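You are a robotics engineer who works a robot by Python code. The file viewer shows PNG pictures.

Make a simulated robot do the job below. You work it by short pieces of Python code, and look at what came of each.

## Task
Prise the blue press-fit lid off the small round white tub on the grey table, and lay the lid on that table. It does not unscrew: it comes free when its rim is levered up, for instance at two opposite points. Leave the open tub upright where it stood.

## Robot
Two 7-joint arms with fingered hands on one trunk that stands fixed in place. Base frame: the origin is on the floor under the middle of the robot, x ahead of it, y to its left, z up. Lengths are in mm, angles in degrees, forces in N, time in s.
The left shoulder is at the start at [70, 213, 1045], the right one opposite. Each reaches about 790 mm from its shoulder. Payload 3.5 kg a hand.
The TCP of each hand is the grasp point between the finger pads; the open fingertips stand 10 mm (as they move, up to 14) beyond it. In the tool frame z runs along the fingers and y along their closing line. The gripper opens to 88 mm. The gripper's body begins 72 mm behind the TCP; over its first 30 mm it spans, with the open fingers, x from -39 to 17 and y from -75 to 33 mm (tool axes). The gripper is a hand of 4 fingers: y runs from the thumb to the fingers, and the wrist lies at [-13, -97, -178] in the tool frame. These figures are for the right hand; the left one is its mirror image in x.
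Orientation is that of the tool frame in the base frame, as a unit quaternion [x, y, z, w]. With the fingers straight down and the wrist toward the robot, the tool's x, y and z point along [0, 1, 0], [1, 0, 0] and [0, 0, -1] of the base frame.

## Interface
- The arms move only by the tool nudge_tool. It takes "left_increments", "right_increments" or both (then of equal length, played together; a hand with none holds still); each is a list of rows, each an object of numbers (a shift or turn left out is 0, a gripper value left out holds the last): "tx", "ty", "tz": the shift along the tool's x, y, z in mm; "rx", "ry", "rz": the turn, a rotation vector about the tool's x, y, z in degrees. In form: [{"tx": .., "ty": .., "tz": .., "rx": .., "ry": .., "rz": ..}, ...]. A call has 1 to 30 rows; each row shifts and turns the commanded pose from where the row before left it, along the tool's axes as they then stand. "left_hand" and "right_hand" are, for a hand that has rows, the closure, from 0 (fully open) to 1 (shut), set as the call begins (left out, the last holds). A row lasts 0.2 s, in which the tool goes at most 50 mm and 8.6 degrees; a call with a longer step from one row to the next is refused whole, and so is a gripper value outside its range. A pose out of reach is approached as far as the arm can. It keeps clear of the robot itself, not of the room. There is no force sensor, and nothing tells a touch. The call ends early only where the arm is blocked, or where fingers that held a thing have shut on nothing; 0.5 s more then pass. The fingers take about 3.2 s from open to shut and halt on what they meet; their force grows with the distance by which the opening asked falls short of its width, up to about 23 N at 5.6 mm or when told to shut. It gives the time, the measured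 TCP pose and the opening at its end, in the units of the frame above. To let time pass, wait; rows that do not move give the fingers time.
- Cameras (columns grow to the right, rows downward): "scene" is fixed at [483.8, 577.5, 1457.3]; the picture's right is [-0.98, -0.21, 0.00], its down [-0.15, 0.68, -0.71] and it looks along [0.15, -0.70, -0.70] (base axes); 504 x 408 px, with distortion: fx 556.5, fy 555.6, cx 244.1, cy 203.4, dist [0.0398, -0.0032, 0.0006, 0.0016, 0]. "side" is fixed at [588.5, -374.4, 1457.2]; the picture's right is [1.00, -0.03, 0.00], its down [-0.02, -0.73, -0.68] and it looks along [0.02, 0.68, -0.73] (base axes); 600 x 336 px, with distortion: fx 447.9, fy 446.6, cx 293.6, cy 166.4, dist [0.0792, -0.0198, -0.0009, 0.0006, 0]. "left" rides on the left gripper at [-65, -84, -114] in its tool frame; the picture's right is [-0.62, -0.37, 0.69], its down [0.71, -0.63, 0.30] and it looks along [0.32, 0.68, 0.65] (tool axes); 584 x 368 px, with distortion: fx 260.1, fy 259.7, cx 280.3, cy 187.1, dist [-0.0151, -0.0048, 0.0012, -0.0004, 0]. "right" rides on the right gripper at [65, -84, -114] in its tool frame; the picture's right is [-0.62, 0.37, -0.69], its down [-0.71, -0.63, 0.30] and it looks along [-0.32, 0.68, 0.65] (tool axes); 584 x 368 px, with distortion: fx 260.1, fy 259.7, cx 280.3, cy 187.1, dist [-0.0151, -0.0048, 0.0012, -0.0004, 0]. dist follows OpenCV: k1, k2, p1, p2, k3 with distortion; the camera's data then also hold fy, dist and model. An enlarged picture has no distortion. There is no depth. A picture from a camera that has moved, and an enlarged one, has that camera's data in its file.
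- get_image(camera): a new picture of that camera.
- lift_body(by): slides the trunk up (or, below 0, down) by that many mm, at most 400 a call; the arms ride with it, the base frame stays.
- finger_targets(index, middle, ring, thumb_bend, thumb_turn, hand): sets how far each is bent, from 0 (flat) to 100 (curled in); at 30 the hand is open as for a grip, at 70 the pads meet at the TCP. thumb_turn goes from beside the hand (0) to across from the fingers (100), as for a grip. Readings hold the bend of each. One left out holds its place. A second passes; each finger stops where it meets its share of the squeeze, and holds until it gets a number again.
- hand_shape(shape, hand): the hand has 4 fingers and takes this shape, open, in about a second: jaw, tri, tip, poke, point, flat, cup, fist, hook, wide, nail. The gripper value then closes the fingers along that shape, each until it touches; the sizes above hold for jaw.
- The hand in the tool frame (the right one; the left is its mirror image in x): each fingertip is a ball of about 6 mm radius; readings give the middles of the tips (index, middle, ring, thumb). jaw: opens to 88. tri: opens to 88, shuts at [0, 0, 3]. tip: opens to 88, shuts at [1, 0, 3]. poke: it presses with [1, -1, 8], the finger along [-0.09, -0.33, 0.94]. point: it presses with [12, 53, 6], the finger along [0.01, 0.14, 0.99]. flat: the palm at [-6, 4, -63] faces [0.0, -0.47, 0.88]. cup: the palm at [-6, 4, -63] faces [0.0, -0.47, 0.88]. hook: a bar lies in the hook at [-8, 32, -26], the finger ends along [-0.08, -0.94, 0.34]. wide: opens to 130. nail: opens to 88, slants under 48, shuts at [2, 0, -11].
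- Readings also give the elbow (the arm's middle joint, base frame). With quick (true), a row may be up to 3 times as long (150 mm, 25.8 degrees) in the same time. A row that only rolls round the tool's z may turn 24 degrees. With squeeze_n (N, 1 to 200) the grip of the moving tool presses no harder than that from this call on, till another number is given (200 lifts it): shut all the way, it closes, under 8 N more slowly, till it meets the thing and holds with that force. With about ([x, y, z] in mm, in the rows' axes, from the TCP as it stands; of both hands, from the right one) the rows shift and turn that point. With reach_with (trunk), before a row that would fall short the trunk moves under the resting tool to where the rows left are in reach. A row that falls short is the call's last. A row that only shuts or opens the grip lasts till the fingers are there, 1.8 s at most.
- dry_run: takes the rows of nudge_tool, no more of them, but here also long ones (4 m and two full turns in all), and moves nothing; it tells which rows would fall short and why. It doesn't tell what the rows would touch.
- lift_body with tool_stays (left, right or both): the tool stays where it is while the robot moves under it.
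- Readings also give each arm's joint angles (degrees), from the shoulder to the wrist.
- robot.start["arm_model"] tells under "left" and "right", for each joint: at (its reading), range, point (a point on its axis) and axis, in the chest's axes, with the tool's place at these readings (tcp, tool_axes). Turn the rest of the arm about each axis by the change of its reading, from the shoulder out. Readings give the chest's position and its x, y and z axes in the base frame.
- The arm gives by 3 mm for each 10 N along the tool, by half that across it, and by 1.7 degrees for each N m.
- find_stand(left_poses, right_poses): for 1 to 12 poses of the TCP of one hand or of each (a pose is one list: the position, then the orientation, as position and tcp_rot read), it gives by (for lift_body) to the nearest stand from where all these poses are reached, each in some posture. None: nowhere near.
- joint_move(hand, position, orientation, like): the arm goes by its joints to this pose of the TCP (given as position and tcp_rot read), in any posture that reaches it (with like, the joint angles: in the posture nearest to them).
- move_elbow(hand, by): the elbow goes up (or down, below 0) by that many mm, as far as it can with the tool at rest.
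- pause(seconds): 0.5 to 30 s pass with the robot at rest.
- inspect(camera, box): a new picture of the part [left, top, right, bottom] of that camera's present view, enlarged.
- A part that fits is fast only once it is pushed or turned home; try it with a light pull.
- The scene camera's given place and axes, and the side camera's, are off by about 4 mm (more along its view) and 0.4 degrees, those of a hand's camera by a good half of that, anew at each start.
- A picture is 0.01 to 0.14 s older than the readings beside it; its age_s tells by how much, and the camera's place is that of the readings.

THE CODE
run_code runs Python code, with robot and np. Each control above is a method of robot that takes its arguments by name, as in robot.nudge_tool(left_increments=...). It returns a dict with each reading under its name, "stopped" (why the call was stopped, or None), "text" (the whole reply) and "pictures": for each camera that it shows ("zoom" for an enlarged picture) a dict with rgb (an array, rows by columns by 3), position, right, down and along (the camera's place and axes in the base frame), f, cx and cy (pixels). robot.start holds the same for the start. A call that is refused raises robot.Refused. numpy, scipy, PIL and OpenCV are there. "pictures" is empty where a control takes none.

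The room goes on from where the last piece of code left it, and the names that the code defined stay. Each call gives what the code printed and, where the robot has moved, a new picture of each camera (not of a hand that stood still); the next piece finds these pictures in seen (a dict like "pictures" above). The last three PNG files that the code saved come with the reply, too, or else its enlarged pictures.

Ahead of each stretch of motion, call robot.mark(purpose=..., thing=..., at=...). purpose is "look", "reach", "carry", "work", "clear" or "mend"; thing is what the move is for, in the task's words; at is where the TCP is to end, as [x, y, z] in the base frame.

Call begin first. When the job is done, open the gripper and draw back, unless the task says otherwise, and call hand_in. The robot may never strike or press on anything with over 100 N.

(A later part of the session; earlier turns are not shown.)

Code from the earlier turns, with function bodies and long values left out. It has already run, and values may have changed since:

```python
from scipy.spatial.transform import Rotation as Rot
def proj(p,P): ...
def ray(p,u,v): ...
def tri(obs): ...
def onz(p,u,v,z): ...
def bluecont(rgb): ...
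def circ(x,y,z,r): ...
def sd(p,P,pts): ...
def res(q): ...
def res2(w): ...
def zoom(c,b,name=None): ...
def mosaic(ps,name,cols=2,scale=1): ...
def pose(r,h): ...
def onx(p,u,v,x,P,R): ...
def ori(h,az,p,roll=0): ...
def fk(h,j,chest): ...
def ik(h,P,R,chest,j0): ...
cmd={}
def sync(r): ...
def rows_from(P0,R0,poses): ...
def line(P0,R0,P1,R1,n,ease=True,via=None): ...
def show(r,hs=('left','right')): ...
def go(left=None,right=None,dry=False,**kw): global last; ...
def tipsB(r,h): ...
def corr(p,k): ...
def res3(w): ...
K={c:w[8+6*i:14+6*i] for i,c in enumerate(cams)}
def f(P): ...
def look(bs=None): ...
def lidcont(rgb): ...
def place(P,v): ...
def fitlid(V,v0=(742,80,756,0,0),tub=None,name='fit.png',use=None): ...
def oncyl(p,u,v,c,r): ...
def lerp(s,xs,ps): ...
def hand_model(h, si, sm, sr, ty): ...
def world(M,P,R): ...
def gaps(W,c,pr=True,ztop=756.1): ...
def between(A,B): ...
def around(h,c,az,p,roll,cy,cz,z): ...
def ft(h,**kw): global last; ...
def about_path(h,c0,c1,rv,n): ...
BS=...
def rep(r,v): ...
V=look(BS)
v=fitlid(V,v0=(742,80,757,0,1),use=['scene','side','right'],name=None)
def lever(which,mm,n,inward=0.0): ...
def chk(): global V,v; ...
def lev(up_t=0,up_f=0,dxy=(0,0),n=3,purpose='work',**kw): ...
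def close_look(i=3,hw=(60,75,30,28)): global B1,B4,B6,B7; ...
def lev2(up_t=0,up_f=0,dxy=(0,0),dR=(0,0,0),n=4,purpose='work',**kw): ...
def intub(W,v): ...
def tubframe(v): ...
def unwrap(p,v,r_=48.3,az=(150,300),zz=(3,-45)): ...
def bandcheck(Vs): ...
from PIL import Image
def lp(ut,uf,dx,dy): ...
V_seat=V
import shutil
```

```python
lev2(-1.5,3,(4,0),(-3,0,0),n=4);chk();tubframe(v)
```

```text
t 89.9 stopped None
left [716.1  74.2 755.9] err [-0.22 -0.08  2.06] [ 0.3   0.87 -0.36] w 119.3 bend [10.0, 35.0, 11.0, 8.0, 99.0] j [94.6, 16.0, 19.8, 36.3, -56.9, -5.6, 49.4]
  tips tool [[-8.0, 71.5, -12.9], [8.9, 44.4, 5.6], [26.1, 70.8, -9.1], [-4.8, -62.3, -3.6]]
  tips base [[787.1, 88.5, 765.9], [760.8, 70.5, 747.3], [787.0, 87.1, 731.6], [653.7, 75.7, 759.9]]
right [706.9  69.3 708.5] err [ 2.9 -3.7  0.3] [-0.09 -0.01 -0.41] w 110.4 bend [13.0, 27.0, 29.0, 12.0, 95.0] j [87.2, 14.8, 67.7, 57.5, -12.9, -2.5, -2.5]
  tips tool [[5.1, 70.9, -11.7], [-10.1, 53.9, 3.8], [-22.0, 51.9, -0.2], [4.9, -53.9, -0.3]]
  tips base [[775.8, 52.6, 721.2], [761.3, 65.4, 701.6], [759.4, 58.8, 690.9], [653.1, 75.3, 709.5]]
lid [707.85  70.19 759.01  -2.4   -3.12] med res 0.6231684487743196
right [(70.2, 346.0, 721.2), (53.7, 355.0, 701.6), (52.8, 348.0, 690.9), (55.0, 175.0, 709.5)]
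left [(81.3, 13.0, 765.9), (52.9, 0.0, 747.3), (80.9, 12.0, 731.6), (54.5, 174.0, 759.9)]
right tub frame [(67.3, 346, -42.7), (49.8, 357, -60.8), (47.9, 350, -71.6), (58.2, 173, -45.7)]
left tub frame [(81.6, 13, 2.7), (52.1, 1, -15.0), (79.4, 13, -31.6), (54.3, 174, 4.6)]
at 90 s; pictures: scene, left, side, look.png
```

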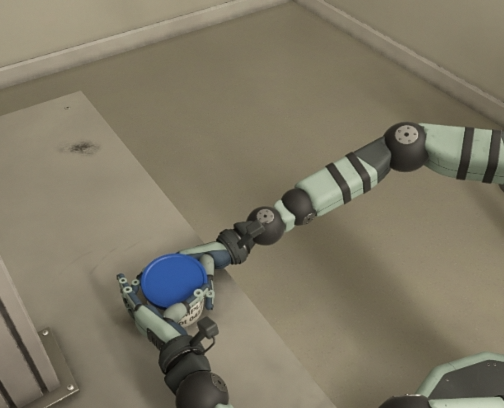

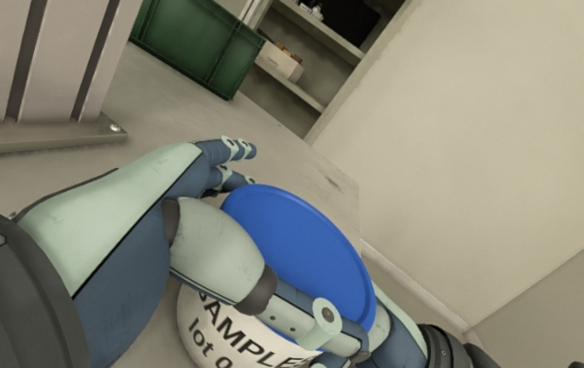

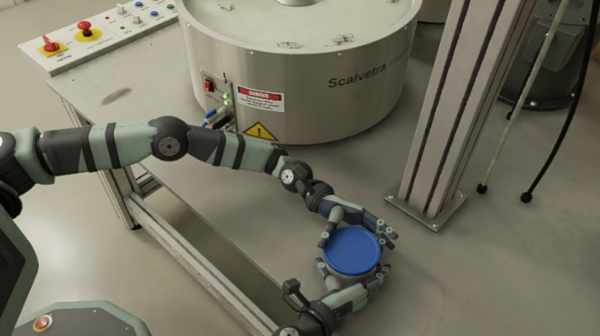

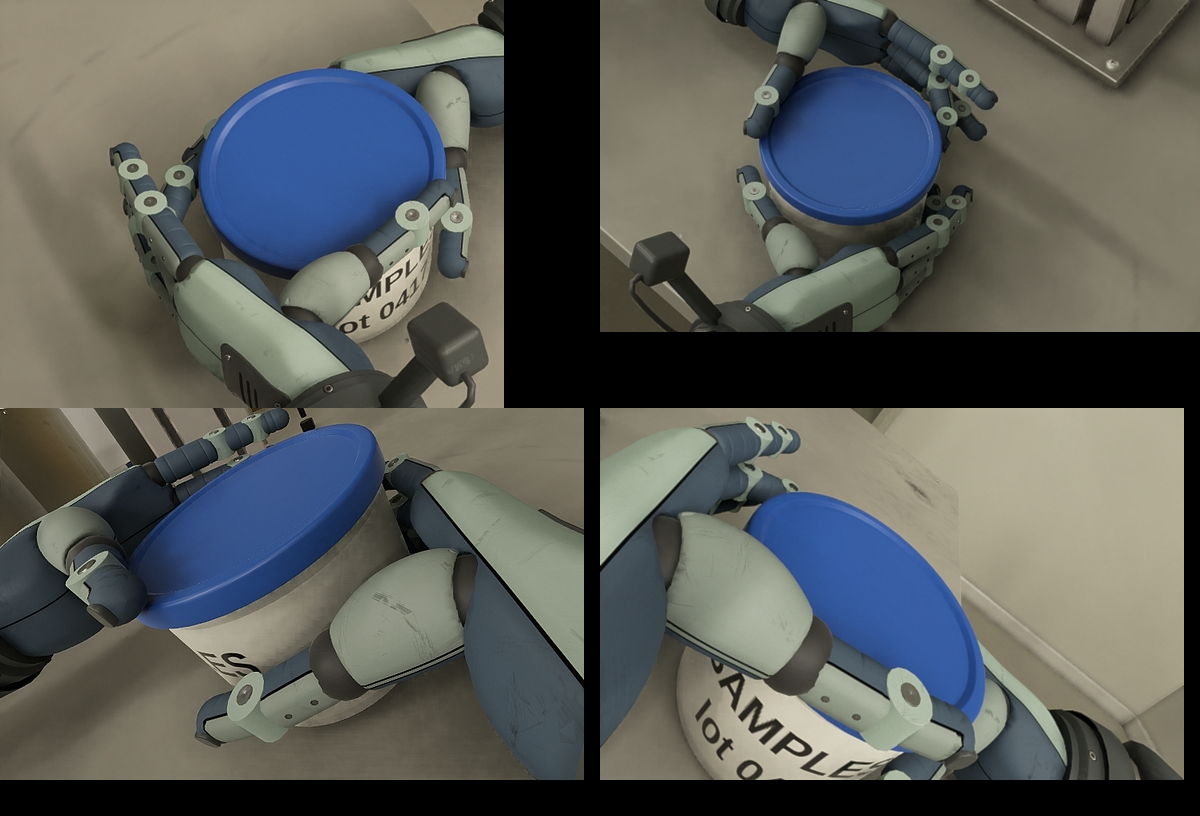

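```python
bandcheck([V_seat,V])
z1=zoom('right',[250,100,400,250]);z2=zoom('right',[130,180,280,310])
mosaic([z1,z2],'z.png',scale=1.5)
```

```text
lid [714.54  70.95 757.73  -0.42  -0.94] med res 0.3924773875286487
lid [708.36  70.12 758.9   -2.48  -3.38] med res 0.4539080821684667
at 90 s; pictures: band.png, z.png
```

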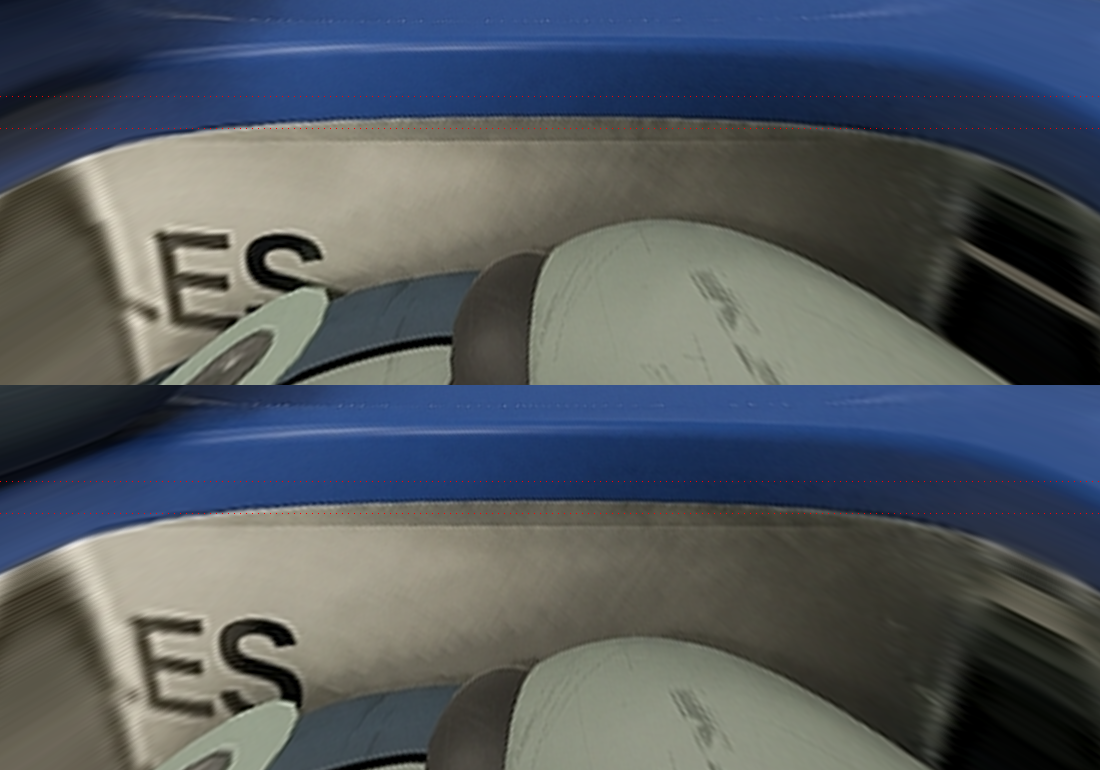

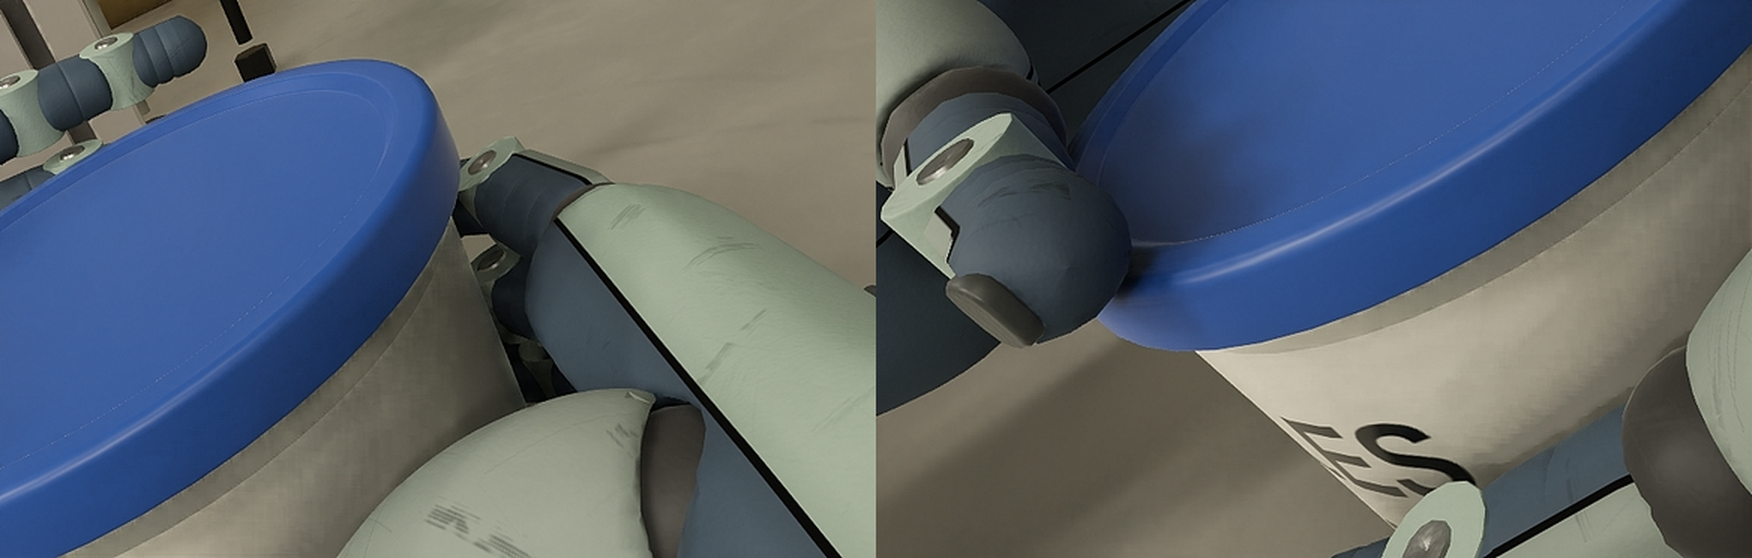

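```python
def rroll(deg,d=(0,0,0),n=4):
    tr=tipsB(last,'right');a,b=tr[3],(tr[1]+tr[2])/2
    ch=b-a;ch[2]=0;ch/=np.linalg.norm(ch);ax=np.array([-ch[1],ch[0],0])
    return about_path('right',b,b+np.array(d,float),ax*deg,n)
pr=rroll(13,(0,0,0),6)
Pm,Rm=pose(last,'right');dP=Pm-cmd['right'][0]
Rv=Rot.from_rotvec(np.radians([v[3],v[4]-0.5,0])).inv()
def intub(W,v):
    Rv=Rot.from_rotvec(np.radians([v[3],v[4]-0.5,0])).inv()
    return {n:(Rv.apply(p-v[:3])+[0,0,756.6],r) for n,(p,r) in W.items()}
gaps(intub(world(hand_model('right',1,.2,.1,-54),Pm,Rm),v),np.zeros(2),ztop=756.6);print()
gaps(intub(world(hand_model('right',1,.2,.1,-54),pr[-1][0]+dP,pr[-1][1]),v),np.zeros(2),ztop=756.6)
print(np.array(last['right_fingertips'])@pr[-1][1].T+pr[-1][0]+dP)
print(go(right=pr,dry=True)['text'][:300])
```

```text
index   tub   6.8 az  297 z  725 | lid  15.4 az  284 elev   59 | table  28.0
middle  tub  -2.3 az  354 z  698 | lid  32.2 az  286 elev   66 | table  11.5
ring    tub  -3.3 az  347 z  684 | lid  49.5 az  285 elev   72 | table  -1.8
thumb   tub   1.2 az  200 z  711 | lid  25.7 az  219 elev   78 | table  19.9
thenar  tub   1.9 az  220 z  715 | lid  19.0 az  233 elev   64 | table  25.0
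palm    tub   9.4 az  266 z  706 | lid  32.9 az  266 elev   69 | table   1.4
flange  tub  61.9 az  237 z  720 | lid  61.0 az  237 elev   16 | table   4.5
cam     tub  83.8 az  226 z  783 | lid  77.4 az  225 elev  -19 | table  63.8

index   tub  11.8 az  299 z  730 | lid  14.0 az  292 elev   42 | table  24.1
middle  tub  -0.7 az  354 z  698 | lid  29.0 az  290 elev   59 | table  11.9
ring    tub  -4.6 az  349 z  685 | lid  44.2 az  283 elev   66 | table  -0.8
thumb   tub  -6.1 az  203 z  733 | lid   5.1 az  227 elev   81 | table  44.3
thenar  tub  -3.8 az  227 z  735 | lid   1.7 az  236 elev   60 | table  43.0
palm    tub   9.7 az  271 z  716 | lid  24.0 az  271 elev   62 | table  11.9
flange  tub  57.2 az  242 z  745 | lid  53.8 az  242 elev    2 | table  28.9
cam     tub  85.7 az  239 z  795 | lid  78.0 az  237 elev  -30 | table  89.2
[[781.1   52.47 717.6 ]
 [762.51  65.64 702.07]
 [758.31  59.31 691.88]
 [658.82  74.2  734.27]]
every row is in reach
right fingertips at the last pose, as now bent (base frame): [[778.0, 55.0, 718.0], [760.0, 69.0, 703.0], [755.0, 62.0, 693.0], [656.0, 78.0, 735.0]]
at 90 s; pictures: scene, side
```

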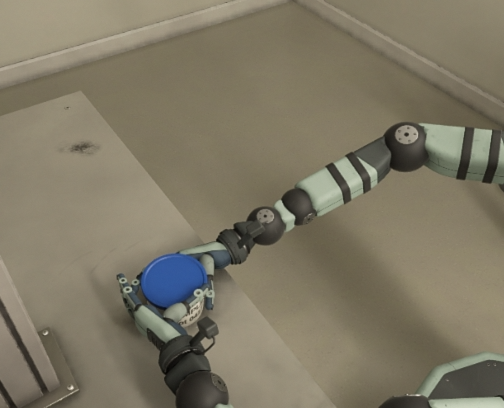

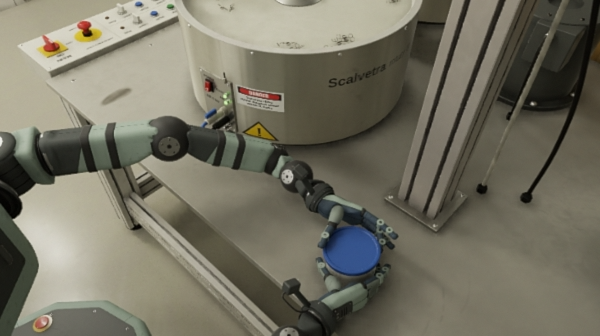

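```python
pr=rroll(12.5,(0,0,2),6)
pl=line(*cmd['left'],cmd['left'][0]+[0,-3,0],cmd['left'][1],6)
robot.mark(purpose='work',thing='white tub',at=pr[-1][0].tolist())
go(pl,pr);chk();tubframe(v);bandcheck([V_seat,V])
```

```text
t 91.6 stopped None
left [718.3  75.4 758.3] err [1.98 4.12 4.46] [ 0.24  0.69 -0.08] w 121.3 bend [10.0, 33.0, 11.0, 1.0, 99.0] j [94.6, 16.0, 19.9, 36.1, -56.7, -5.4, 49.3]
  tips tool [[-8.0, 71.5, -12.9], [6.8, 45.9, 3.6], [26.1, 70.8, -9.1], [-5.2, -63.5, -5.0]]
  tips base [[789.2, 90.1, 768.5], [764.4, 73.8, 752.1], [789.2, 88.7, 734.3], [654.6, 77.9, 762.6]]
right [707.   68.2 720.8] err [-0.92 -4.32 -1.51] [ 0.12 -0.46 -0.38] w 113.3 bend [13.0, 27.0, 27.0, 9.0, 97.0] j [90.9, 14.9, 69.9, 57.2, -2.1, -7.4, 8.0]
  tips tool [[5.1, 70.9, -11.7], [-8.1, 53.5, 1.7], [-23.9, 53.4, -0.5], [2.4, -56.8, -1.5]]
  tips base [[777.0, 51.4, 718.5], [758.6, 63.2, 705.1], [755.9, 57.6, 690.4], [651.3, 72.5, 731.4]]
lid [708.14  69.8  758.67  -3.72  -1.17] med res 1.0118612861110108
right [(71.3, 345.0, 718.5), (50.9, 352.0, 705.1), (49.3, 346.0, 690.4), (56.9, 177.0, 731.4)]
left [(83.5, 14.0, 768.5), (56.4, 4.0, 752.1), (83.2, 13.0, 734.3), (54.2, 171.0, 762.6)]
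right tub frame [(69.4, 347, -43.3), (48.9, 356, -55.3), (46.3, 350, -70.3), (57.8, 176, -25.4)]
left tub frame [(83.6, 14, 8.8), (56.2, 5, -7.9), (82.9, 14, -25.5), (54.0, 172, 6.0)]
lid [714.54  70.95 757.73  -0.42  -0.94] med res 0.39247823541466564
lid [708.75  69.58 758.46  -4.11  -1.73] med res 0.4594535104763722
at 92 s; pictures: scene, right, side, look.png, band.png
```

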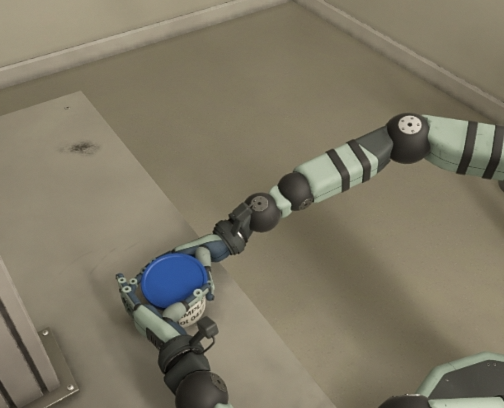

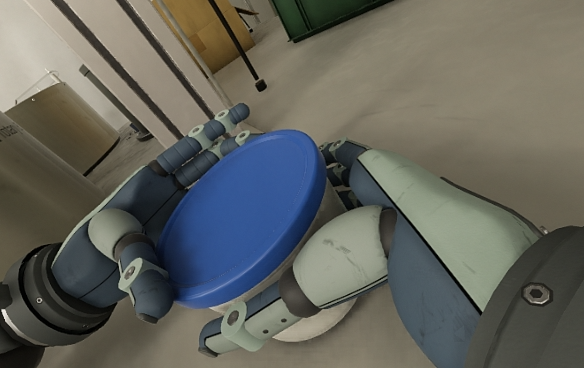

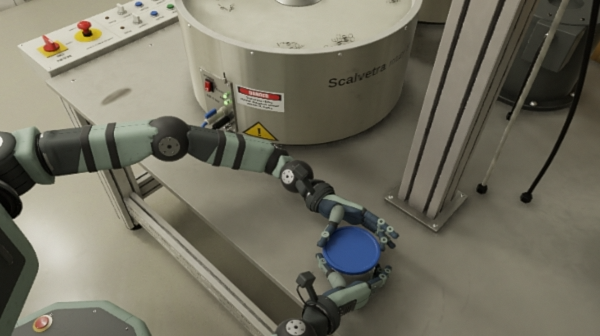

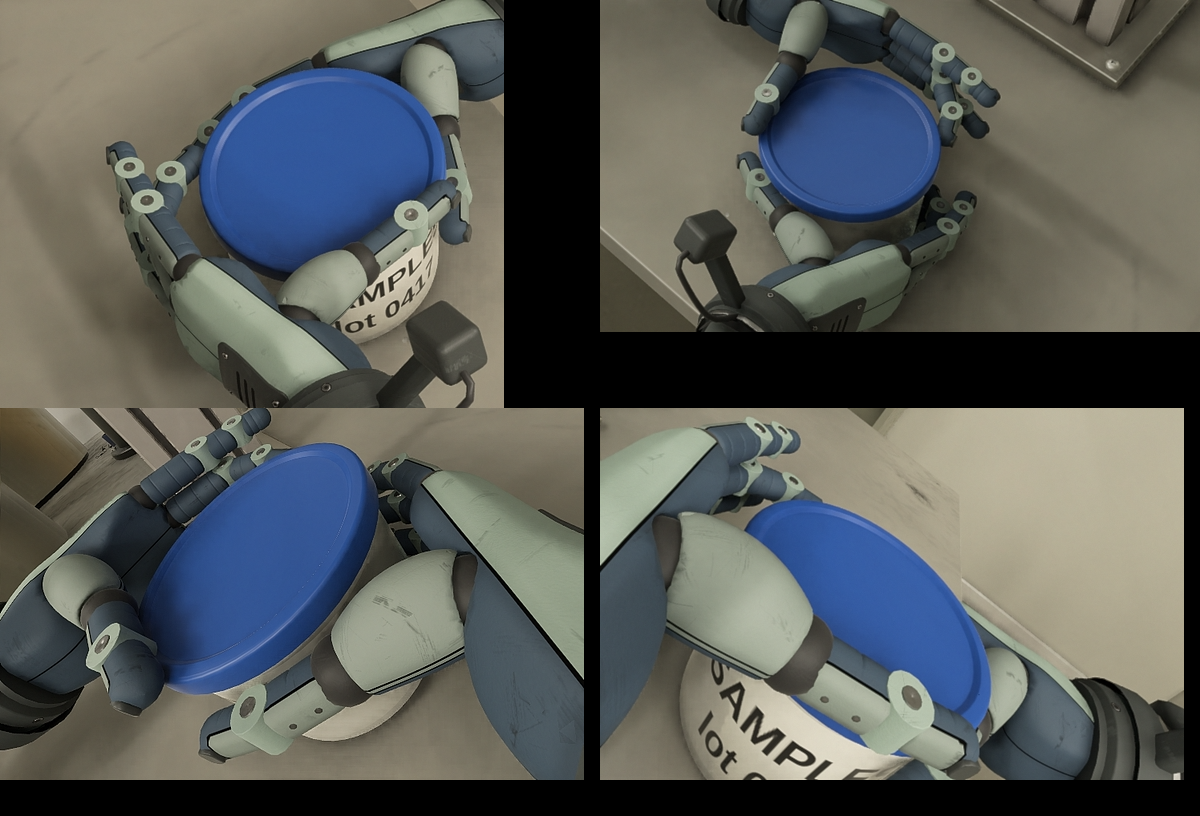

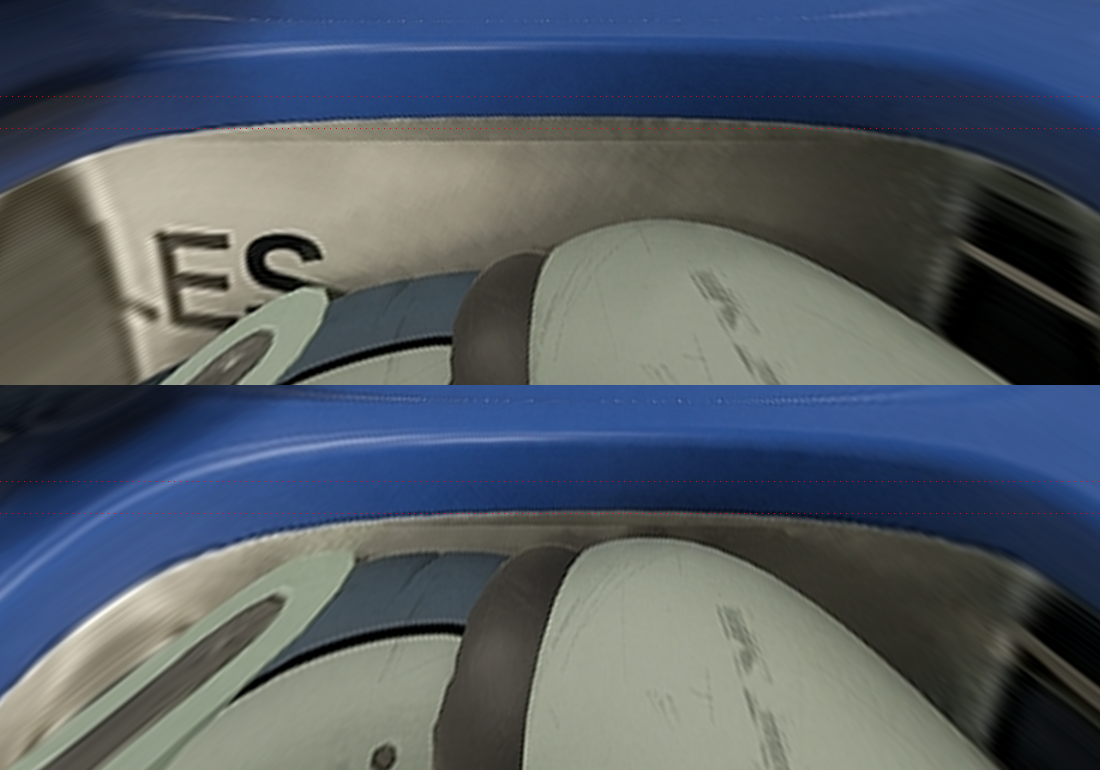

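```python
def U(a): return np.array([np.cos(np.radians(a)),np.sin(np.radians(a)),0])
nt=np.array([0,-.47,.88]);nt/=np.linalg.norm(nt);tt=np.array([0,nt[2],-nt[1]])
def palm_pose(c,phi,inc=30,s=8,gap=0,z=756.6,h='left'):
    n=-U(phi)*np.cos(np.radians(inc))-np.array([0,0,np.sin(np.radians(inc))]);t=U(phi-90 if h=='left' else phi+90)
    R=np.c_[np.cross(t,n),t,n]@np.c_[[1,0,0],tt,nt].T
    A=np.r_[c,z]+U(phi)*(51.9+gap)
    return A-R@(np.array([6 if h=='left' else -6,4,-63])+s*tt),R
def up_pose(c,phi,d,z,mid=(-9,17,2),yaw=-6,pu=0):
    zt=U(phi+yaw)*np.cos(np.radians(pu))+np.array([0,0,np.sin(np.radians(pu))]);xt=U(phi+yaw-90)
    R=np.c_[xt,np.cross(zt,xt),zt]
    return np.r_[c,z]-d*U(phi)-R@np.array(mid,float),R
for c_ in([711,65],[725,72],[742,78]):
  for phi in(55,65,75):
    PL,RL=palm_pose(c_,phi);PR,RR=up_pose(c_,phi,52,740)
    a=robot.dry_run(left_increments=rows_from(*cmd['left'],line(*cmd['left'],PL,RL,6)))['text'].split('\n')[0][:110]
    b=robot.dry_run(right_increments=rows_from(*cmd['right'],line(*cmd['right'],PR,RR,12)))['text'].split('\n')[0][:110]
    print(c_,phi,np.linalg.norm(PL+RL@[13,-97,-178]-[70,213,845]).round(),np.linalg.norm(PR+RR@[-13,-97,-178]-[70,-213,845]).round(),'|',a,'|',b)
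print([j['range'] for j in robot.start['arm_model']['right']['joints']] if 'joints' in robot.start['arm_model']['right'] else robot.start['arm_model']['right'])
```

```text
[711, 65] 55 580.0 501.0 | every row is in reach | every row is in reach
[711, 65] 65 551.0 529.0 | every row is in reach | every row is in reach
[711, 65] 75 526.0 563.0 | every row is in reach | every row is in reach
[725, 72] 55 594.0 516.0 | every row is in reach | every row is in reach
[725, 72] 65 565.0 544.0 | every row is in reach | every row is in reach
[725, 72] 75 540.0 577.0 | every row is in reach | every row is in reach
[742, 78] 55 611.0 534.0 | left hand would fall short: row 5, 6 (row 5: the arm is stretched; short by 10.0 mm and 5.0 degrees; no clear  | every row is in reach
[742, 78] 65 582.0 561.0 | every row is in reach | every row is in reach
[742, 78] 75 556.0 595.0 | every row is in reach | every row is in reach
{'at': [145.92, 27.4, 54.12, 100.21, 60.74, -11.84, -19.41], 'range': [[-66.0, 170.0], [-23.0, 147.0], [-147.0, 147.0], [2.0, 144.0], [-84.0, 84.0], [-115.0, 115.0], [-172.0, 172.0]], 'point': [[67.3, -145.3, 0.3], [67.3, -212.8, 0.4], [111.2, -253.5, 65.6], [233.6, -327.8, 217.2], [383.3, -162.2, 205.3], [437.2, -167.1, 157.4], [470.5, -167.1, 113.6]], 'axis': [[0.0, -1.0, 0.0001], [0.8297, -0.0001, -0.5582], [0.4956, -0.4601, 0.7367], [-0.5218, 0.5204, 0.676], [-0.6108, 0.3253, -0.7219], [-0.2645, -0.9432, -0.2012], [0.605, 0.0001, -0.7962]], 'slides': [False, False, False, False, False, False, False], 'tcp': [534.8, -154.5, -20.0], 'tool_axes': [[-0.0001, 1.0, 0.0001], [1.0, 0.0001, 0.004], [0.004, 0.0001, -1.0]]}
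at 92 s; pictures: scene, side
```

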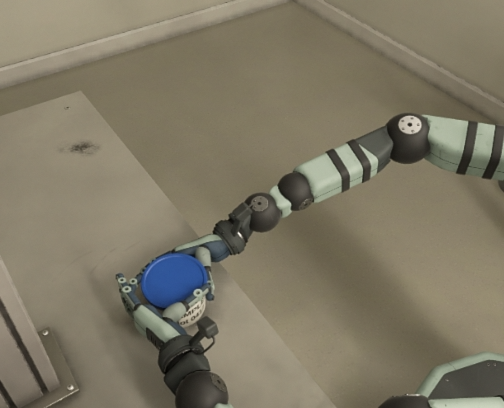

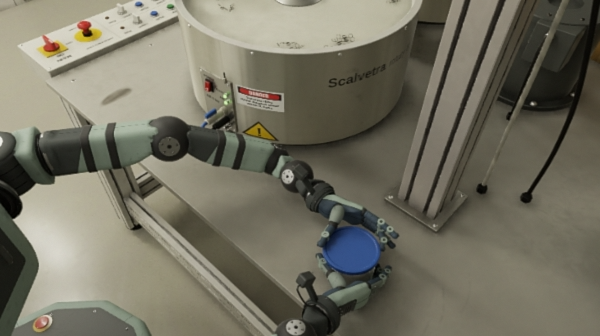

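```python
print([k for k in last.keys()])
jl=np.array(last['left_joint angles']);jr=np.array(last['right_joint angles']);chest=np.array(last['chest position'])
for c_ in([725,75],[735,78],[742,78]):
  for phi in(62,68,74):
    PL,RL=palm_pose(c_,phi);PR,RR=up_pose(c_,phi,52,740)
    a,ea=ik('left',PL,RL,chest,jl);b,eb=ik('right',PR,RR,chest,jr)
    print(c_,phi,a.round(),round(ea,1),b.round(),round(eb,1))
```

```text
['stopped', 'text', 't', 'left_position', 'left_tcp_rot', 'left_gripper_width', 'left_shape', 'left_bend', 'left_fingertips', 'left_joint angles', 'left_elbow', 'right_position', 'right_tcp_rot', 'right_gripper_width', 'right_shape', 'right_bend', 'right_fingertips', 'right_joint angles', 'right_elbow', "left joints allow a turn about the tool's z of", "right joints allow a turn about the tool's z of", 'trunk travel left (down, up)', 'chest position', 'chest axes', 'pictures']
[725, 75] 62 [ 88.  11.  33.  19. -44. -26.  25.] 0.0 [ 95.  16.  94.  54.  45. -15.  79.] 0.0
[725, 75] 68 [100.   9.   8.  38. -46.  -1.  35.] 0.0 [ 96.  11.  90.  41.  46. -27.  72.] 0.0
[725, 75] 74 [107.   9.   7.  52. -40.   8.  32.] 0.0 [ 99.   5.  73.  28.  36. -47.  76.] 0.0
[735, 78] 62 [ 85.  11.  53.  16. -29. -38.   7.] 0.0 [ 95.  13.  94.  47.  46. -17.  77.] 0.0
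[735, 78] 68 [ 95.   9.  10.  28. -46.  -6.  38.] 0.0 [ 97.   7.  85.  33.  44. -33.  72.] 0.0
[735, 78] 74 [104.   9.   8.  46. -40.   5.  34.] 0.0 [ 98.   1.  63.  21.  24. -54.  87.] 0.0
[742, 78] 62 [ 84.   9.  69.  13. -13. -44. -12.] 0.1 [ 95.  10.  93.  42.  46. -19.  75.] 0.0
[742, 78] 68 [ 90.   9.  21.  19. -43. -15.  34.] 0.0 [ 98.   4.  79.  29.  40. -38.  76.] 0.0
[742, 78] 74 [102.   8.   8.  41. -40.   3.  36.] 0.0 [ 96.  -2.  54.  14.   8. -60. 101.] 0.1
at 92 s; pictures: none, as the robot has not moved
```

```python
print(BS)
z=zoom('scene',[120,240,230,330])
p0=robot.start['pictures']['scene']
a=Image.fromarray(p0['rgb']).crop((100,240,210,330)).resize((z['rgb'].shape[1],z['rgb'].shape[0]),Image.BICUBIC)
print(z['rgb'].shape)
im=Image.new('RGB',(2*a.width,a.height));im.paste(a,(0,0));im.paste(Image.fromarray(z['rgb']),(a.width,0));im.resize((im.width*3//2,im.height*3//2)).save('z.png')
```

```text
{'scene': [90, 235, 220, 345], 'side': [310, 205, 425, 310], 'right': [130, 105, 400, 368], 'left': [190, 130, 440, 368]}
(408, 504, 3)
at 92 s; pictures: z.png
```

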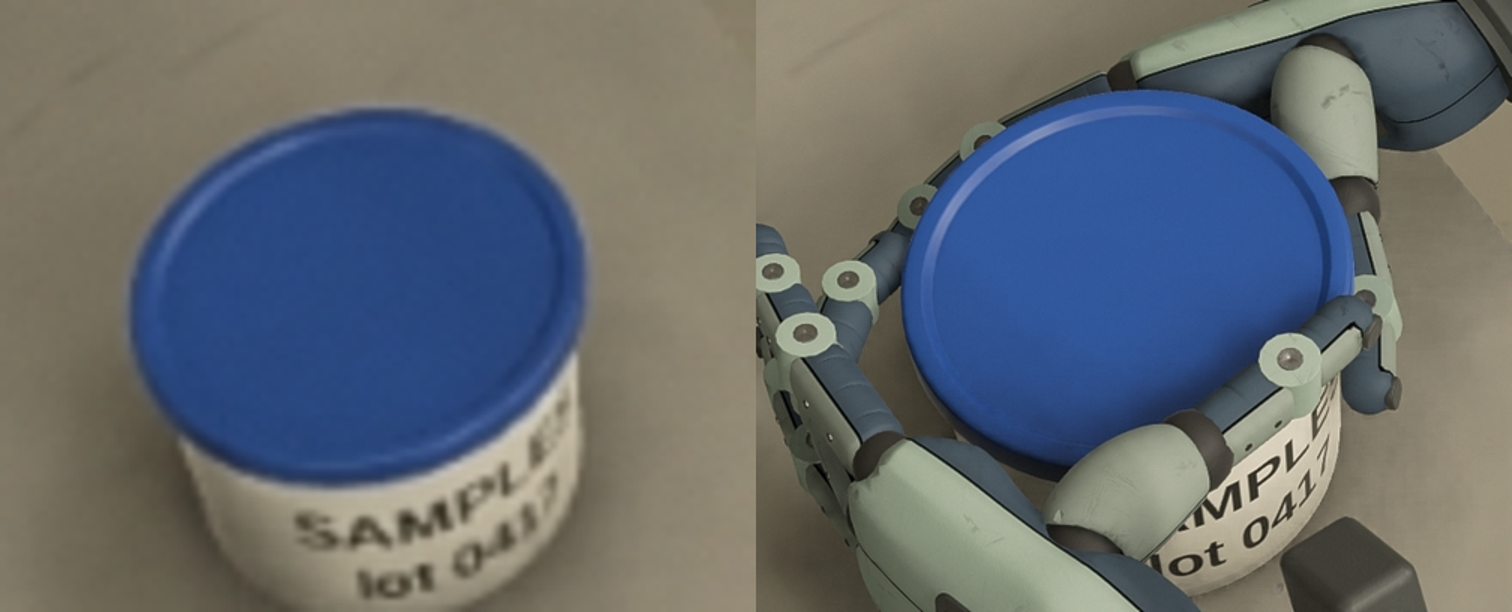

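```python
PLi=np.array([741,128,768.]);RLi=ori('left',-84,12,0)
pl=line(*cmd['left'],PLi,RLi,8,via=[718,85,772]);pl+=pl[-1:]*3
pr=[cmd['right']]*4+line(*cmd['right'],cmd['right'][0]+[21,6,-1],cmd['right'][1],7)
robot.mark(purpose='mend',thing='white tub',at=pr[-1][0].tolist())
go(pl,pr,left_hand=0)
last=robot.hand_shape(shape='flat',hand='left');show(last)
BS={'scene':[80,235,220,355],'side':[315,185,445,305],'right':[130,105,400,368],'left':[150,110,440,368]}
chk();tubframe(v)
```

```text
t 94.8 stopped None
left [743.  130.3 768.1] err [2.  2.3 0.1] [-0.05  0.17  0.01] w 129.4 bend [13.0, 15.0, 12.0, 0.0, 100.0] j [95.1, 18.4, 19.8, 26.9, -52.1, -15.8, 52.5]
  tips tool [[-5.5, 70.5, -13.1], [8.0, 70.9, -12.0], [22.9, 70.6, -14.0], [-0.6, -71.2, -12.9]]
  tips base [[811.9, 149.3, 776.0], [812.1, 151.1, 762.5], [811.2, 156.0, 748.4], [670.9, 135.3, 771.6]]
right [728.8  77.5 722.9] err [-0.12 -1.02  1.59] [ 0.04 -0.19 -0.06] w 110.5 bend [13.0, 27.0, 28.0, 12.0, 95.0] j [89.4, 8.5, 70.3, 44.6, -1.6, -13.7, 9.1]
  tips tool [[5.1, 70.9, -11.7], [-9.1, 54.9, 3.1], [-22.7, 52.7, -1.0], [5.3, -54.0, 0.4]]
  tips base [[798.9, 61.1, 720.3], [781.6, 73.7, 705.5], [777.1, 67.0, 693.7], [676.4, 83.7, 735.7]]
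t 95.7 stopped None
left [743.1 130.5 768.2] err [2.1 2.5 0.2] [-0.    0.23  0.07] w 81.0 bend [1.0, 0.0, 2.0, 34.0, 10.0] j [95.1, 18.5, 19.8, 26.8, -52.1, -15.9, 52.5]
  tips tool [[-9.6, 80.4, -19.7], [9.4, 89.1, -15.2], [26.6, 80.4, -18.1], [-45.5, 42.6, -37.9]]
  tips base [[821.3, 156.2, 781.4], [829.9, 156.7, 761.8], [820.5, 162.1, 745.6], [782.7, 162.5, 820.4]]
right [728.9  77.4 722.9] err [-0.02 -1.12  1.59] [ 0.04 -0.19 -0.06] w 110.5 bend [13.0, 27.0, 28.0, 12.0, 95.0] j [89.4, 8.5, 70.3, 44.6, -1.6, -13.7, 9.1]
  tips tool [[5.1, 70.9, -11.7], [-9.1, 54.9, 3.1], [-22.7, 52.7, -1.0], [5.3, -54.0, 0.4]]
  tips base [[799.0, 61.0, 720.3], [781.7, 73.6, 705.5], [777.2, 66.9, 693.7], [676.5, 83.6, 735.7]]
lid [729.18  88.86 755.57  -0.3   -0.42] med res 0.8387046132642948
right [(75.2, 338.0, 720.3), (54.7, 344.0, 705.5), (52.8, 335.0, 693.7), (52.9, 186.0, 735.7)]
left [(114.1, 36.0, 781.4), (121.4, 34.0, 761.8), (117.1, 39.0, 745.6), (91.0, 54.0, 820.4)]
right tub frame [(74.6, 338, -36.6), (53.8, 344, -51.0), (51.7, 335, -62.8), (53.2, 186, -19.0)]
left tub frame [(114.3, 36, 24.7), (121.5, 34, 5.0), (117.0, 39, -11.0), (91.4, 53, 64.4)]
at 96 s; pictures: scene, right, left, side, look.png
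```

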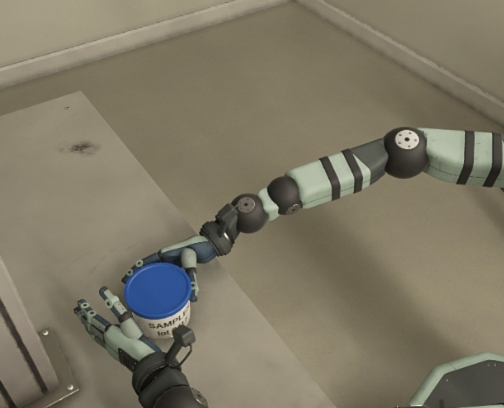

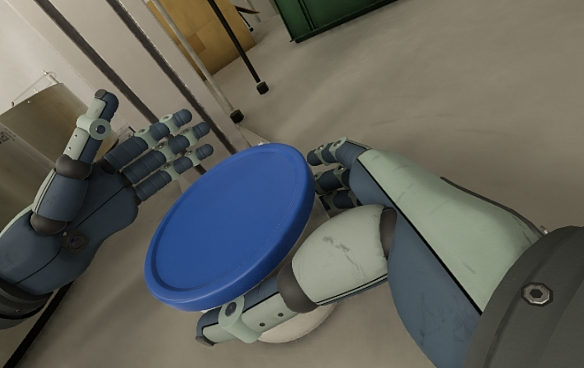

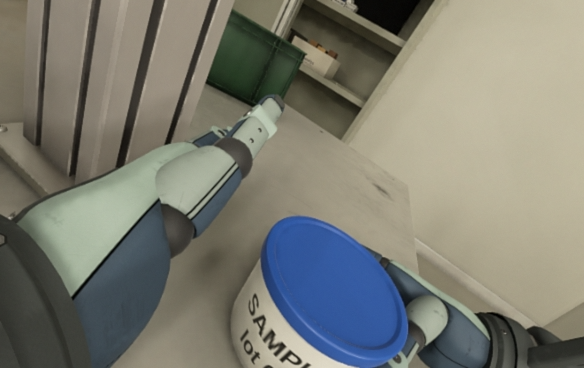

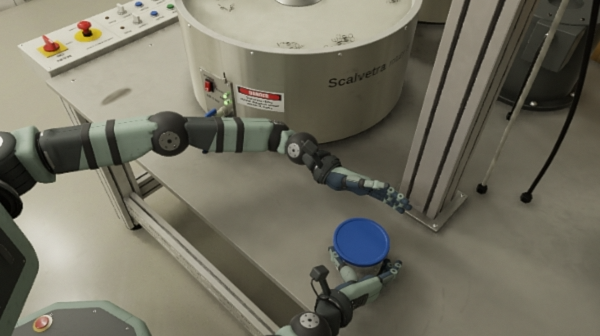

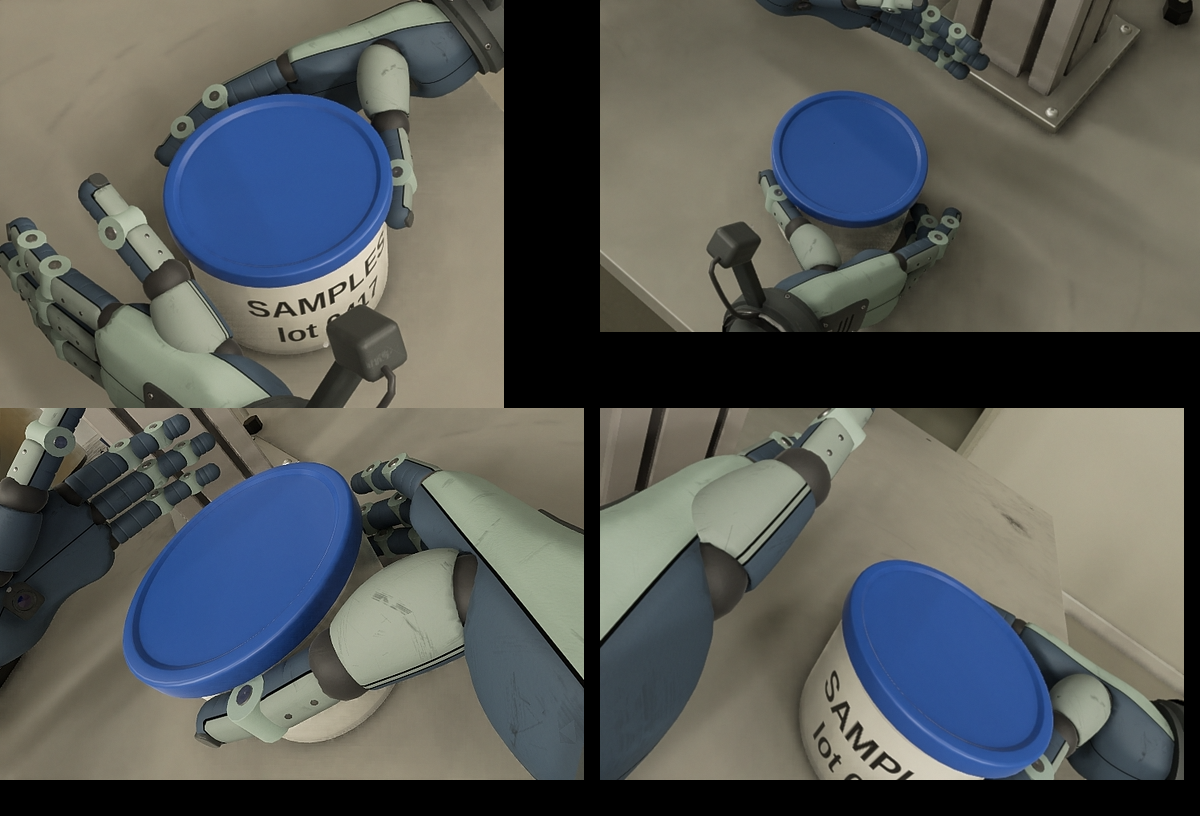

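```python
z=zoom('right',[0,70,230,300])
Pm,Rm=pose(last,'left')
from PIL import ImageDraw
im=Image.fromarray(z['rgb']).resize((1168,736));d=ImageDraw.Draw(im)
for s in(-20,0,10,20,30):
    for x in(-10,6,20,35):
        u=proj(corr(z,K['right']),Pm+Rm@(np.array([x,4,-63])+s*tt))[0]*2
        d.ellipse([u[0]-3,u[1]-3,u[0]+3,u[1]+3],fill='red' if (s,x)!=(0,6) else 'yellow')
im.save('z.png')
c=np.array([729.2,88.6]);phi=69
PR,RR=up_pose(c,phi,52+22,741)
P0,R0=cmd['right'];w=Rot.from_matrix(R0.T@RR).as_rotvec();print(np.degrees(np.linalg.norm(w)),P0,PR)
n=15;pr=[]
C1=np.array([727,20,722.]);C2=np.array([712,-8,745.])
for i in range(1,n+1):
    s=i/n;s=.5*s+.5*(3*s*s-2*s**3);q=np.clip((i-2.5)/(n-2.5),0,1);q=.6*q+.4*(3*q*q-2*q**3)
    pr.append(((1-s)**3*P0+3*s*(1-s)**2*C1+3*s*s*(1-s)*C2+s**3*PR,R0@Rot.from_rotvec(w*q).as_matrix()))
M=hand_model('right',1,.2,.1,-54)
for P,R in pr:
    W=world(M,P,R);o=gaps(W,c,pr=False,ztop=756.6)
    print(P.round(),{k:round(min(g),1) for k,g in o.items() if min(g)<25},'table',round(min((p[:,2]-r).min() for p,r in W.values())-680,1))
```

```text
87.67462635654402 [728.92  78.52 721.31] [709.79  13.65 758.  ]
[729.  72. 721.] {'index': np.float64(23.2), 'middle': np.float64(3.6), 'ring': np.float64(2.6), 'thumb': np.float64(1.3), 'thenar': np.float64(9.8)} table 6.0
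[728.  63. 722.] {'middle': np.float64(7.1), 'ring': np.float64(6.9), 'thumb': np.float64(4.5), 'thenar': np.float64(15.9)} table 6.5
[727.  54. 723.] {'middle': np.float64(11.6), 'ring': np.float64(11.7), 'thumb': np.float64(8.6), 'thenar': np.float64(23.1)} table 5.8
[726.  44. 725.] {'middle': np.float64(16.8), 'ring': np.float64(16.6), 'thumb': np.float64(11.1)} table 3.3
[724.  35. 727.] {'middle': np.float64(22.3), 'ring': np.float64(21.7), 'thumb': np.float64(13.8)} table 1.1
[723.  26. 730.] {'thumb': np.float64(18.3)} table -0.5
[721.  19. 733.] {'thumb': np.float64(23.1)} table -1.4
[718.  13. 737.] {} table -1.2
[716.   9. 741.] {} table 0.0
[714.   7. 745.] {} table 1.4
[713.   6. 748.] {} table -0.0
[712.   7. 751.] {} table -0.5
[711.   9. 754.] {} table -0.2
[710.  11. 756.] {} table 0.7
[710.  14. 758.] {'middle': np.float64(23.1), 'ring': np.float64(24.6)} table 1.7
at 96 s; pictures: z.png
```

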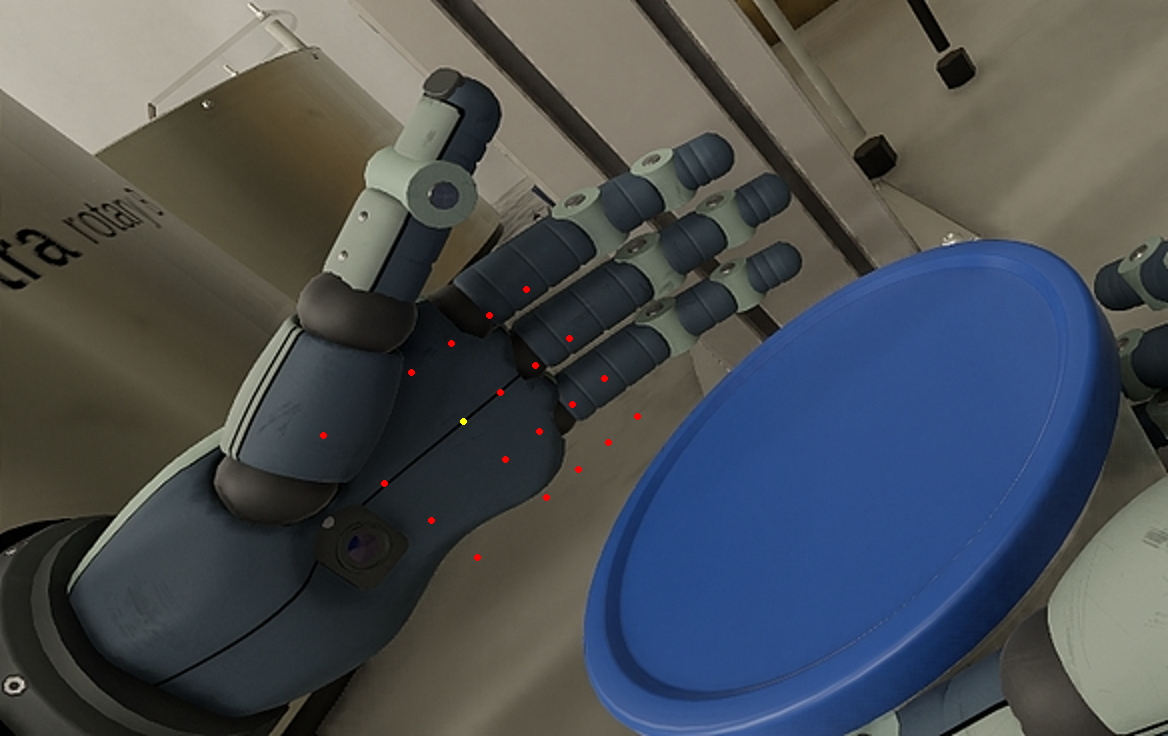

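```python
def palm_pose(c,phi,inc=30,s=5,gap=0,z=756.6,h='left',x=16):
    n=-U(phi)*np.cos(np.radians(inc))-np.array([0,0,np.sin(np.radians(inc))]);t=U(phi-90 if h=='left' else phi+90)
    R=np.c_[np.cross(t,n),t,n]@np.c_[[1,0,0],tt,nt].T
    A=np.r_[c,z]+U(phi)*(51.9+gap)
    return A-R@(np.array([x if h=='left' else -x,4,-63])+s*tt),R
phi=68
PR,RR=up_pose(c,phi,52+20,749)
P0,R0=cmd['right'];w=Rot.from_matrix(R0.T@RR).as_rotvec()
n=16;pr=[]
C1=np.array([727,20,732.]);C2=np.array([712,-2,768.])
for i in range(1,n+1):
    s=i/n;s=.5*s+.5*(3*s*s-2*s**3);q=np.clip((i-2.5)/(n-2.5),0,1);q=.6*q+.4*(3*q*q-2*q**3)
    pr.append(((1-s)**3*P0+3*s*(1-s)**2*C1+3*s*s*(1-s)*C2+s**3*PR,R0@Rot.from_rotvec(w*q).as_matrix()))
mins=[]
for P,R in pr:
    W=world(M,P,R);o=gaps(W,c,pr=False,ztop=756.6);mins.append((min(min(g) for g in o.values()),min((p[:,2]-r).min() for p,r in W.values())-680))
mins=np.array(mins);print(mins.T.round(1))
PL,RL=palm_pose(c,phi,gap=9)
pl=line(*cmd['left'],PL,RL,n)
assert mins[:,1].min()>4 and mins[2:,0].min()>4
robot.mark(purpose='reach',thing='rim of the blue lid',at=PR.tolist())
go(pl,pr)
ft('right',index=60,middle=23,ring=60)
BS['right']=[150,120,420,368]
chk();tubframe(v)
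```

```text
[[ 1.1  3.9  7.3  7.6 11.3 16.1 23.5 28.3 29.7 30.2 29.8 28.7 27.2 25.  22.7 20.7]
 [ 7.1  9.  10.   9.5  9.4  9.6 10.4 11.6 13.4 15.5 15.2 13.5 12.1 11.1 10.3  9.7]]
t 100.1 stopped None
left [750.5  86.  742.9] err [0.51 2.41 1.17] [-0.14 -0.19  0.3 ] w 81.0 bend [1.0, 0.0, 1.0, 32.0, 0.0] j [99.4, 11.1, 7.8, 33.5, -47.8, -3.7, 37.3]
  tips tool [[-9.9, 80.0, -21.4], [9.4, 89.1, -15.2], [26.6, 79.5, -16.3], [-34.4, 48.1, -38.5]]
  tips base [[822.9, 104.6, 779.9], [836.3, 108.6, 762.7], [830.0, 117.0, 746.0], [784.6, 106.7, 801.1]]
right [709.8  14.6 767.5] err [ 0.56 -1.25  1.5 ] [-0.04 -0.16  0.01] w 110.4 bend [13.0, 27.0, 28.0, 12.0, 95.0] j [98.2, 14.5, 88.8, 47.3, 44.7, -26.4, 75.4]
  tips tool [[5.1, 70.9, -11.7], [-9.1, 54.9, 3.1], [-22.7, 52.7, -1.0], [5.3, -54.0, 0.4]]
  tips base [[709.0, 1.8, 696.6], [703.4, 21.6, 712.6], [689.4, 24.3, 714.7], [714.5, 12.5, 821.5]]
t 101.4 stopped None
left [749.9  84.  742. ] err [-0.09  0.41  0.27] [-0.14 -0.19  0.3 ] w 81.0 bend [1.0, 0.0, 1.0, 32.0, 0.0] j [99.3, 11.0, 7.9, 33.3, -47.8, -3.8, 37.4]
  tips tool [[-9.9, 80.0, -21.4], [9.4, 89.1, -15.2], [26.6, 79.5, -16.3], [-34.4, 48.1, -38.5]]
  tips base [[822.3, 102.6, 779.0], [835.7, 106.6, 761.8], [829.4, 115.0, 745.1], [784.0, 104.7, 800.2]]
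right [709.8  14.5 767.5] err [ 0.56 -1.35  1.5 ] [ 0.02 -0.26  0.1 ] w 73.5 bend [44.0, 23.0, 59.0, 36.0, 97.0] j [98.2, 14.5, 88.8, 47.3, 44.7, -26.4, 75.4]
  tips tool [[5.9, 34.2, 3.1], [-8.8, 60.2, 1.9], [-22.9, 17.8, 0.3], [5.3, -54.0, 0.4]]
  tips base [[716.6, 14.5, 733.3], [703.2, 20.3, 707.3], [689.8, 25.5, 749.6], [714.4, 12.4, 821.5]]
lid [729.34  89.7  755.4   -0.52   1.27] med res 1.0178661839935104
right [(76.3, 260.0, 733.3), (74.1, 249.0, 707.3), (75.4, 238.0, 749.6), (78.8, 259.0, 821.5)]
left [(93.8, 8.0, 779.0), (107.7, 9.0, 761.8), (103.2, 14.0, 745.1), (56.7, 15.0, 800.2)]
right tub frame [(76.0, 261, -22.9), (73.5, 250, -49.1), (75.3, 238, -6.9), (79.5, 259, 65.2)]
left tub frame [(93.5, 8, 25.0), (107.6, 9, 7.9), (103.4, 14, -8.8), (56.0, 15, 45.6)]
at 101 s; pictures: scene, right, left, side, look.png
```

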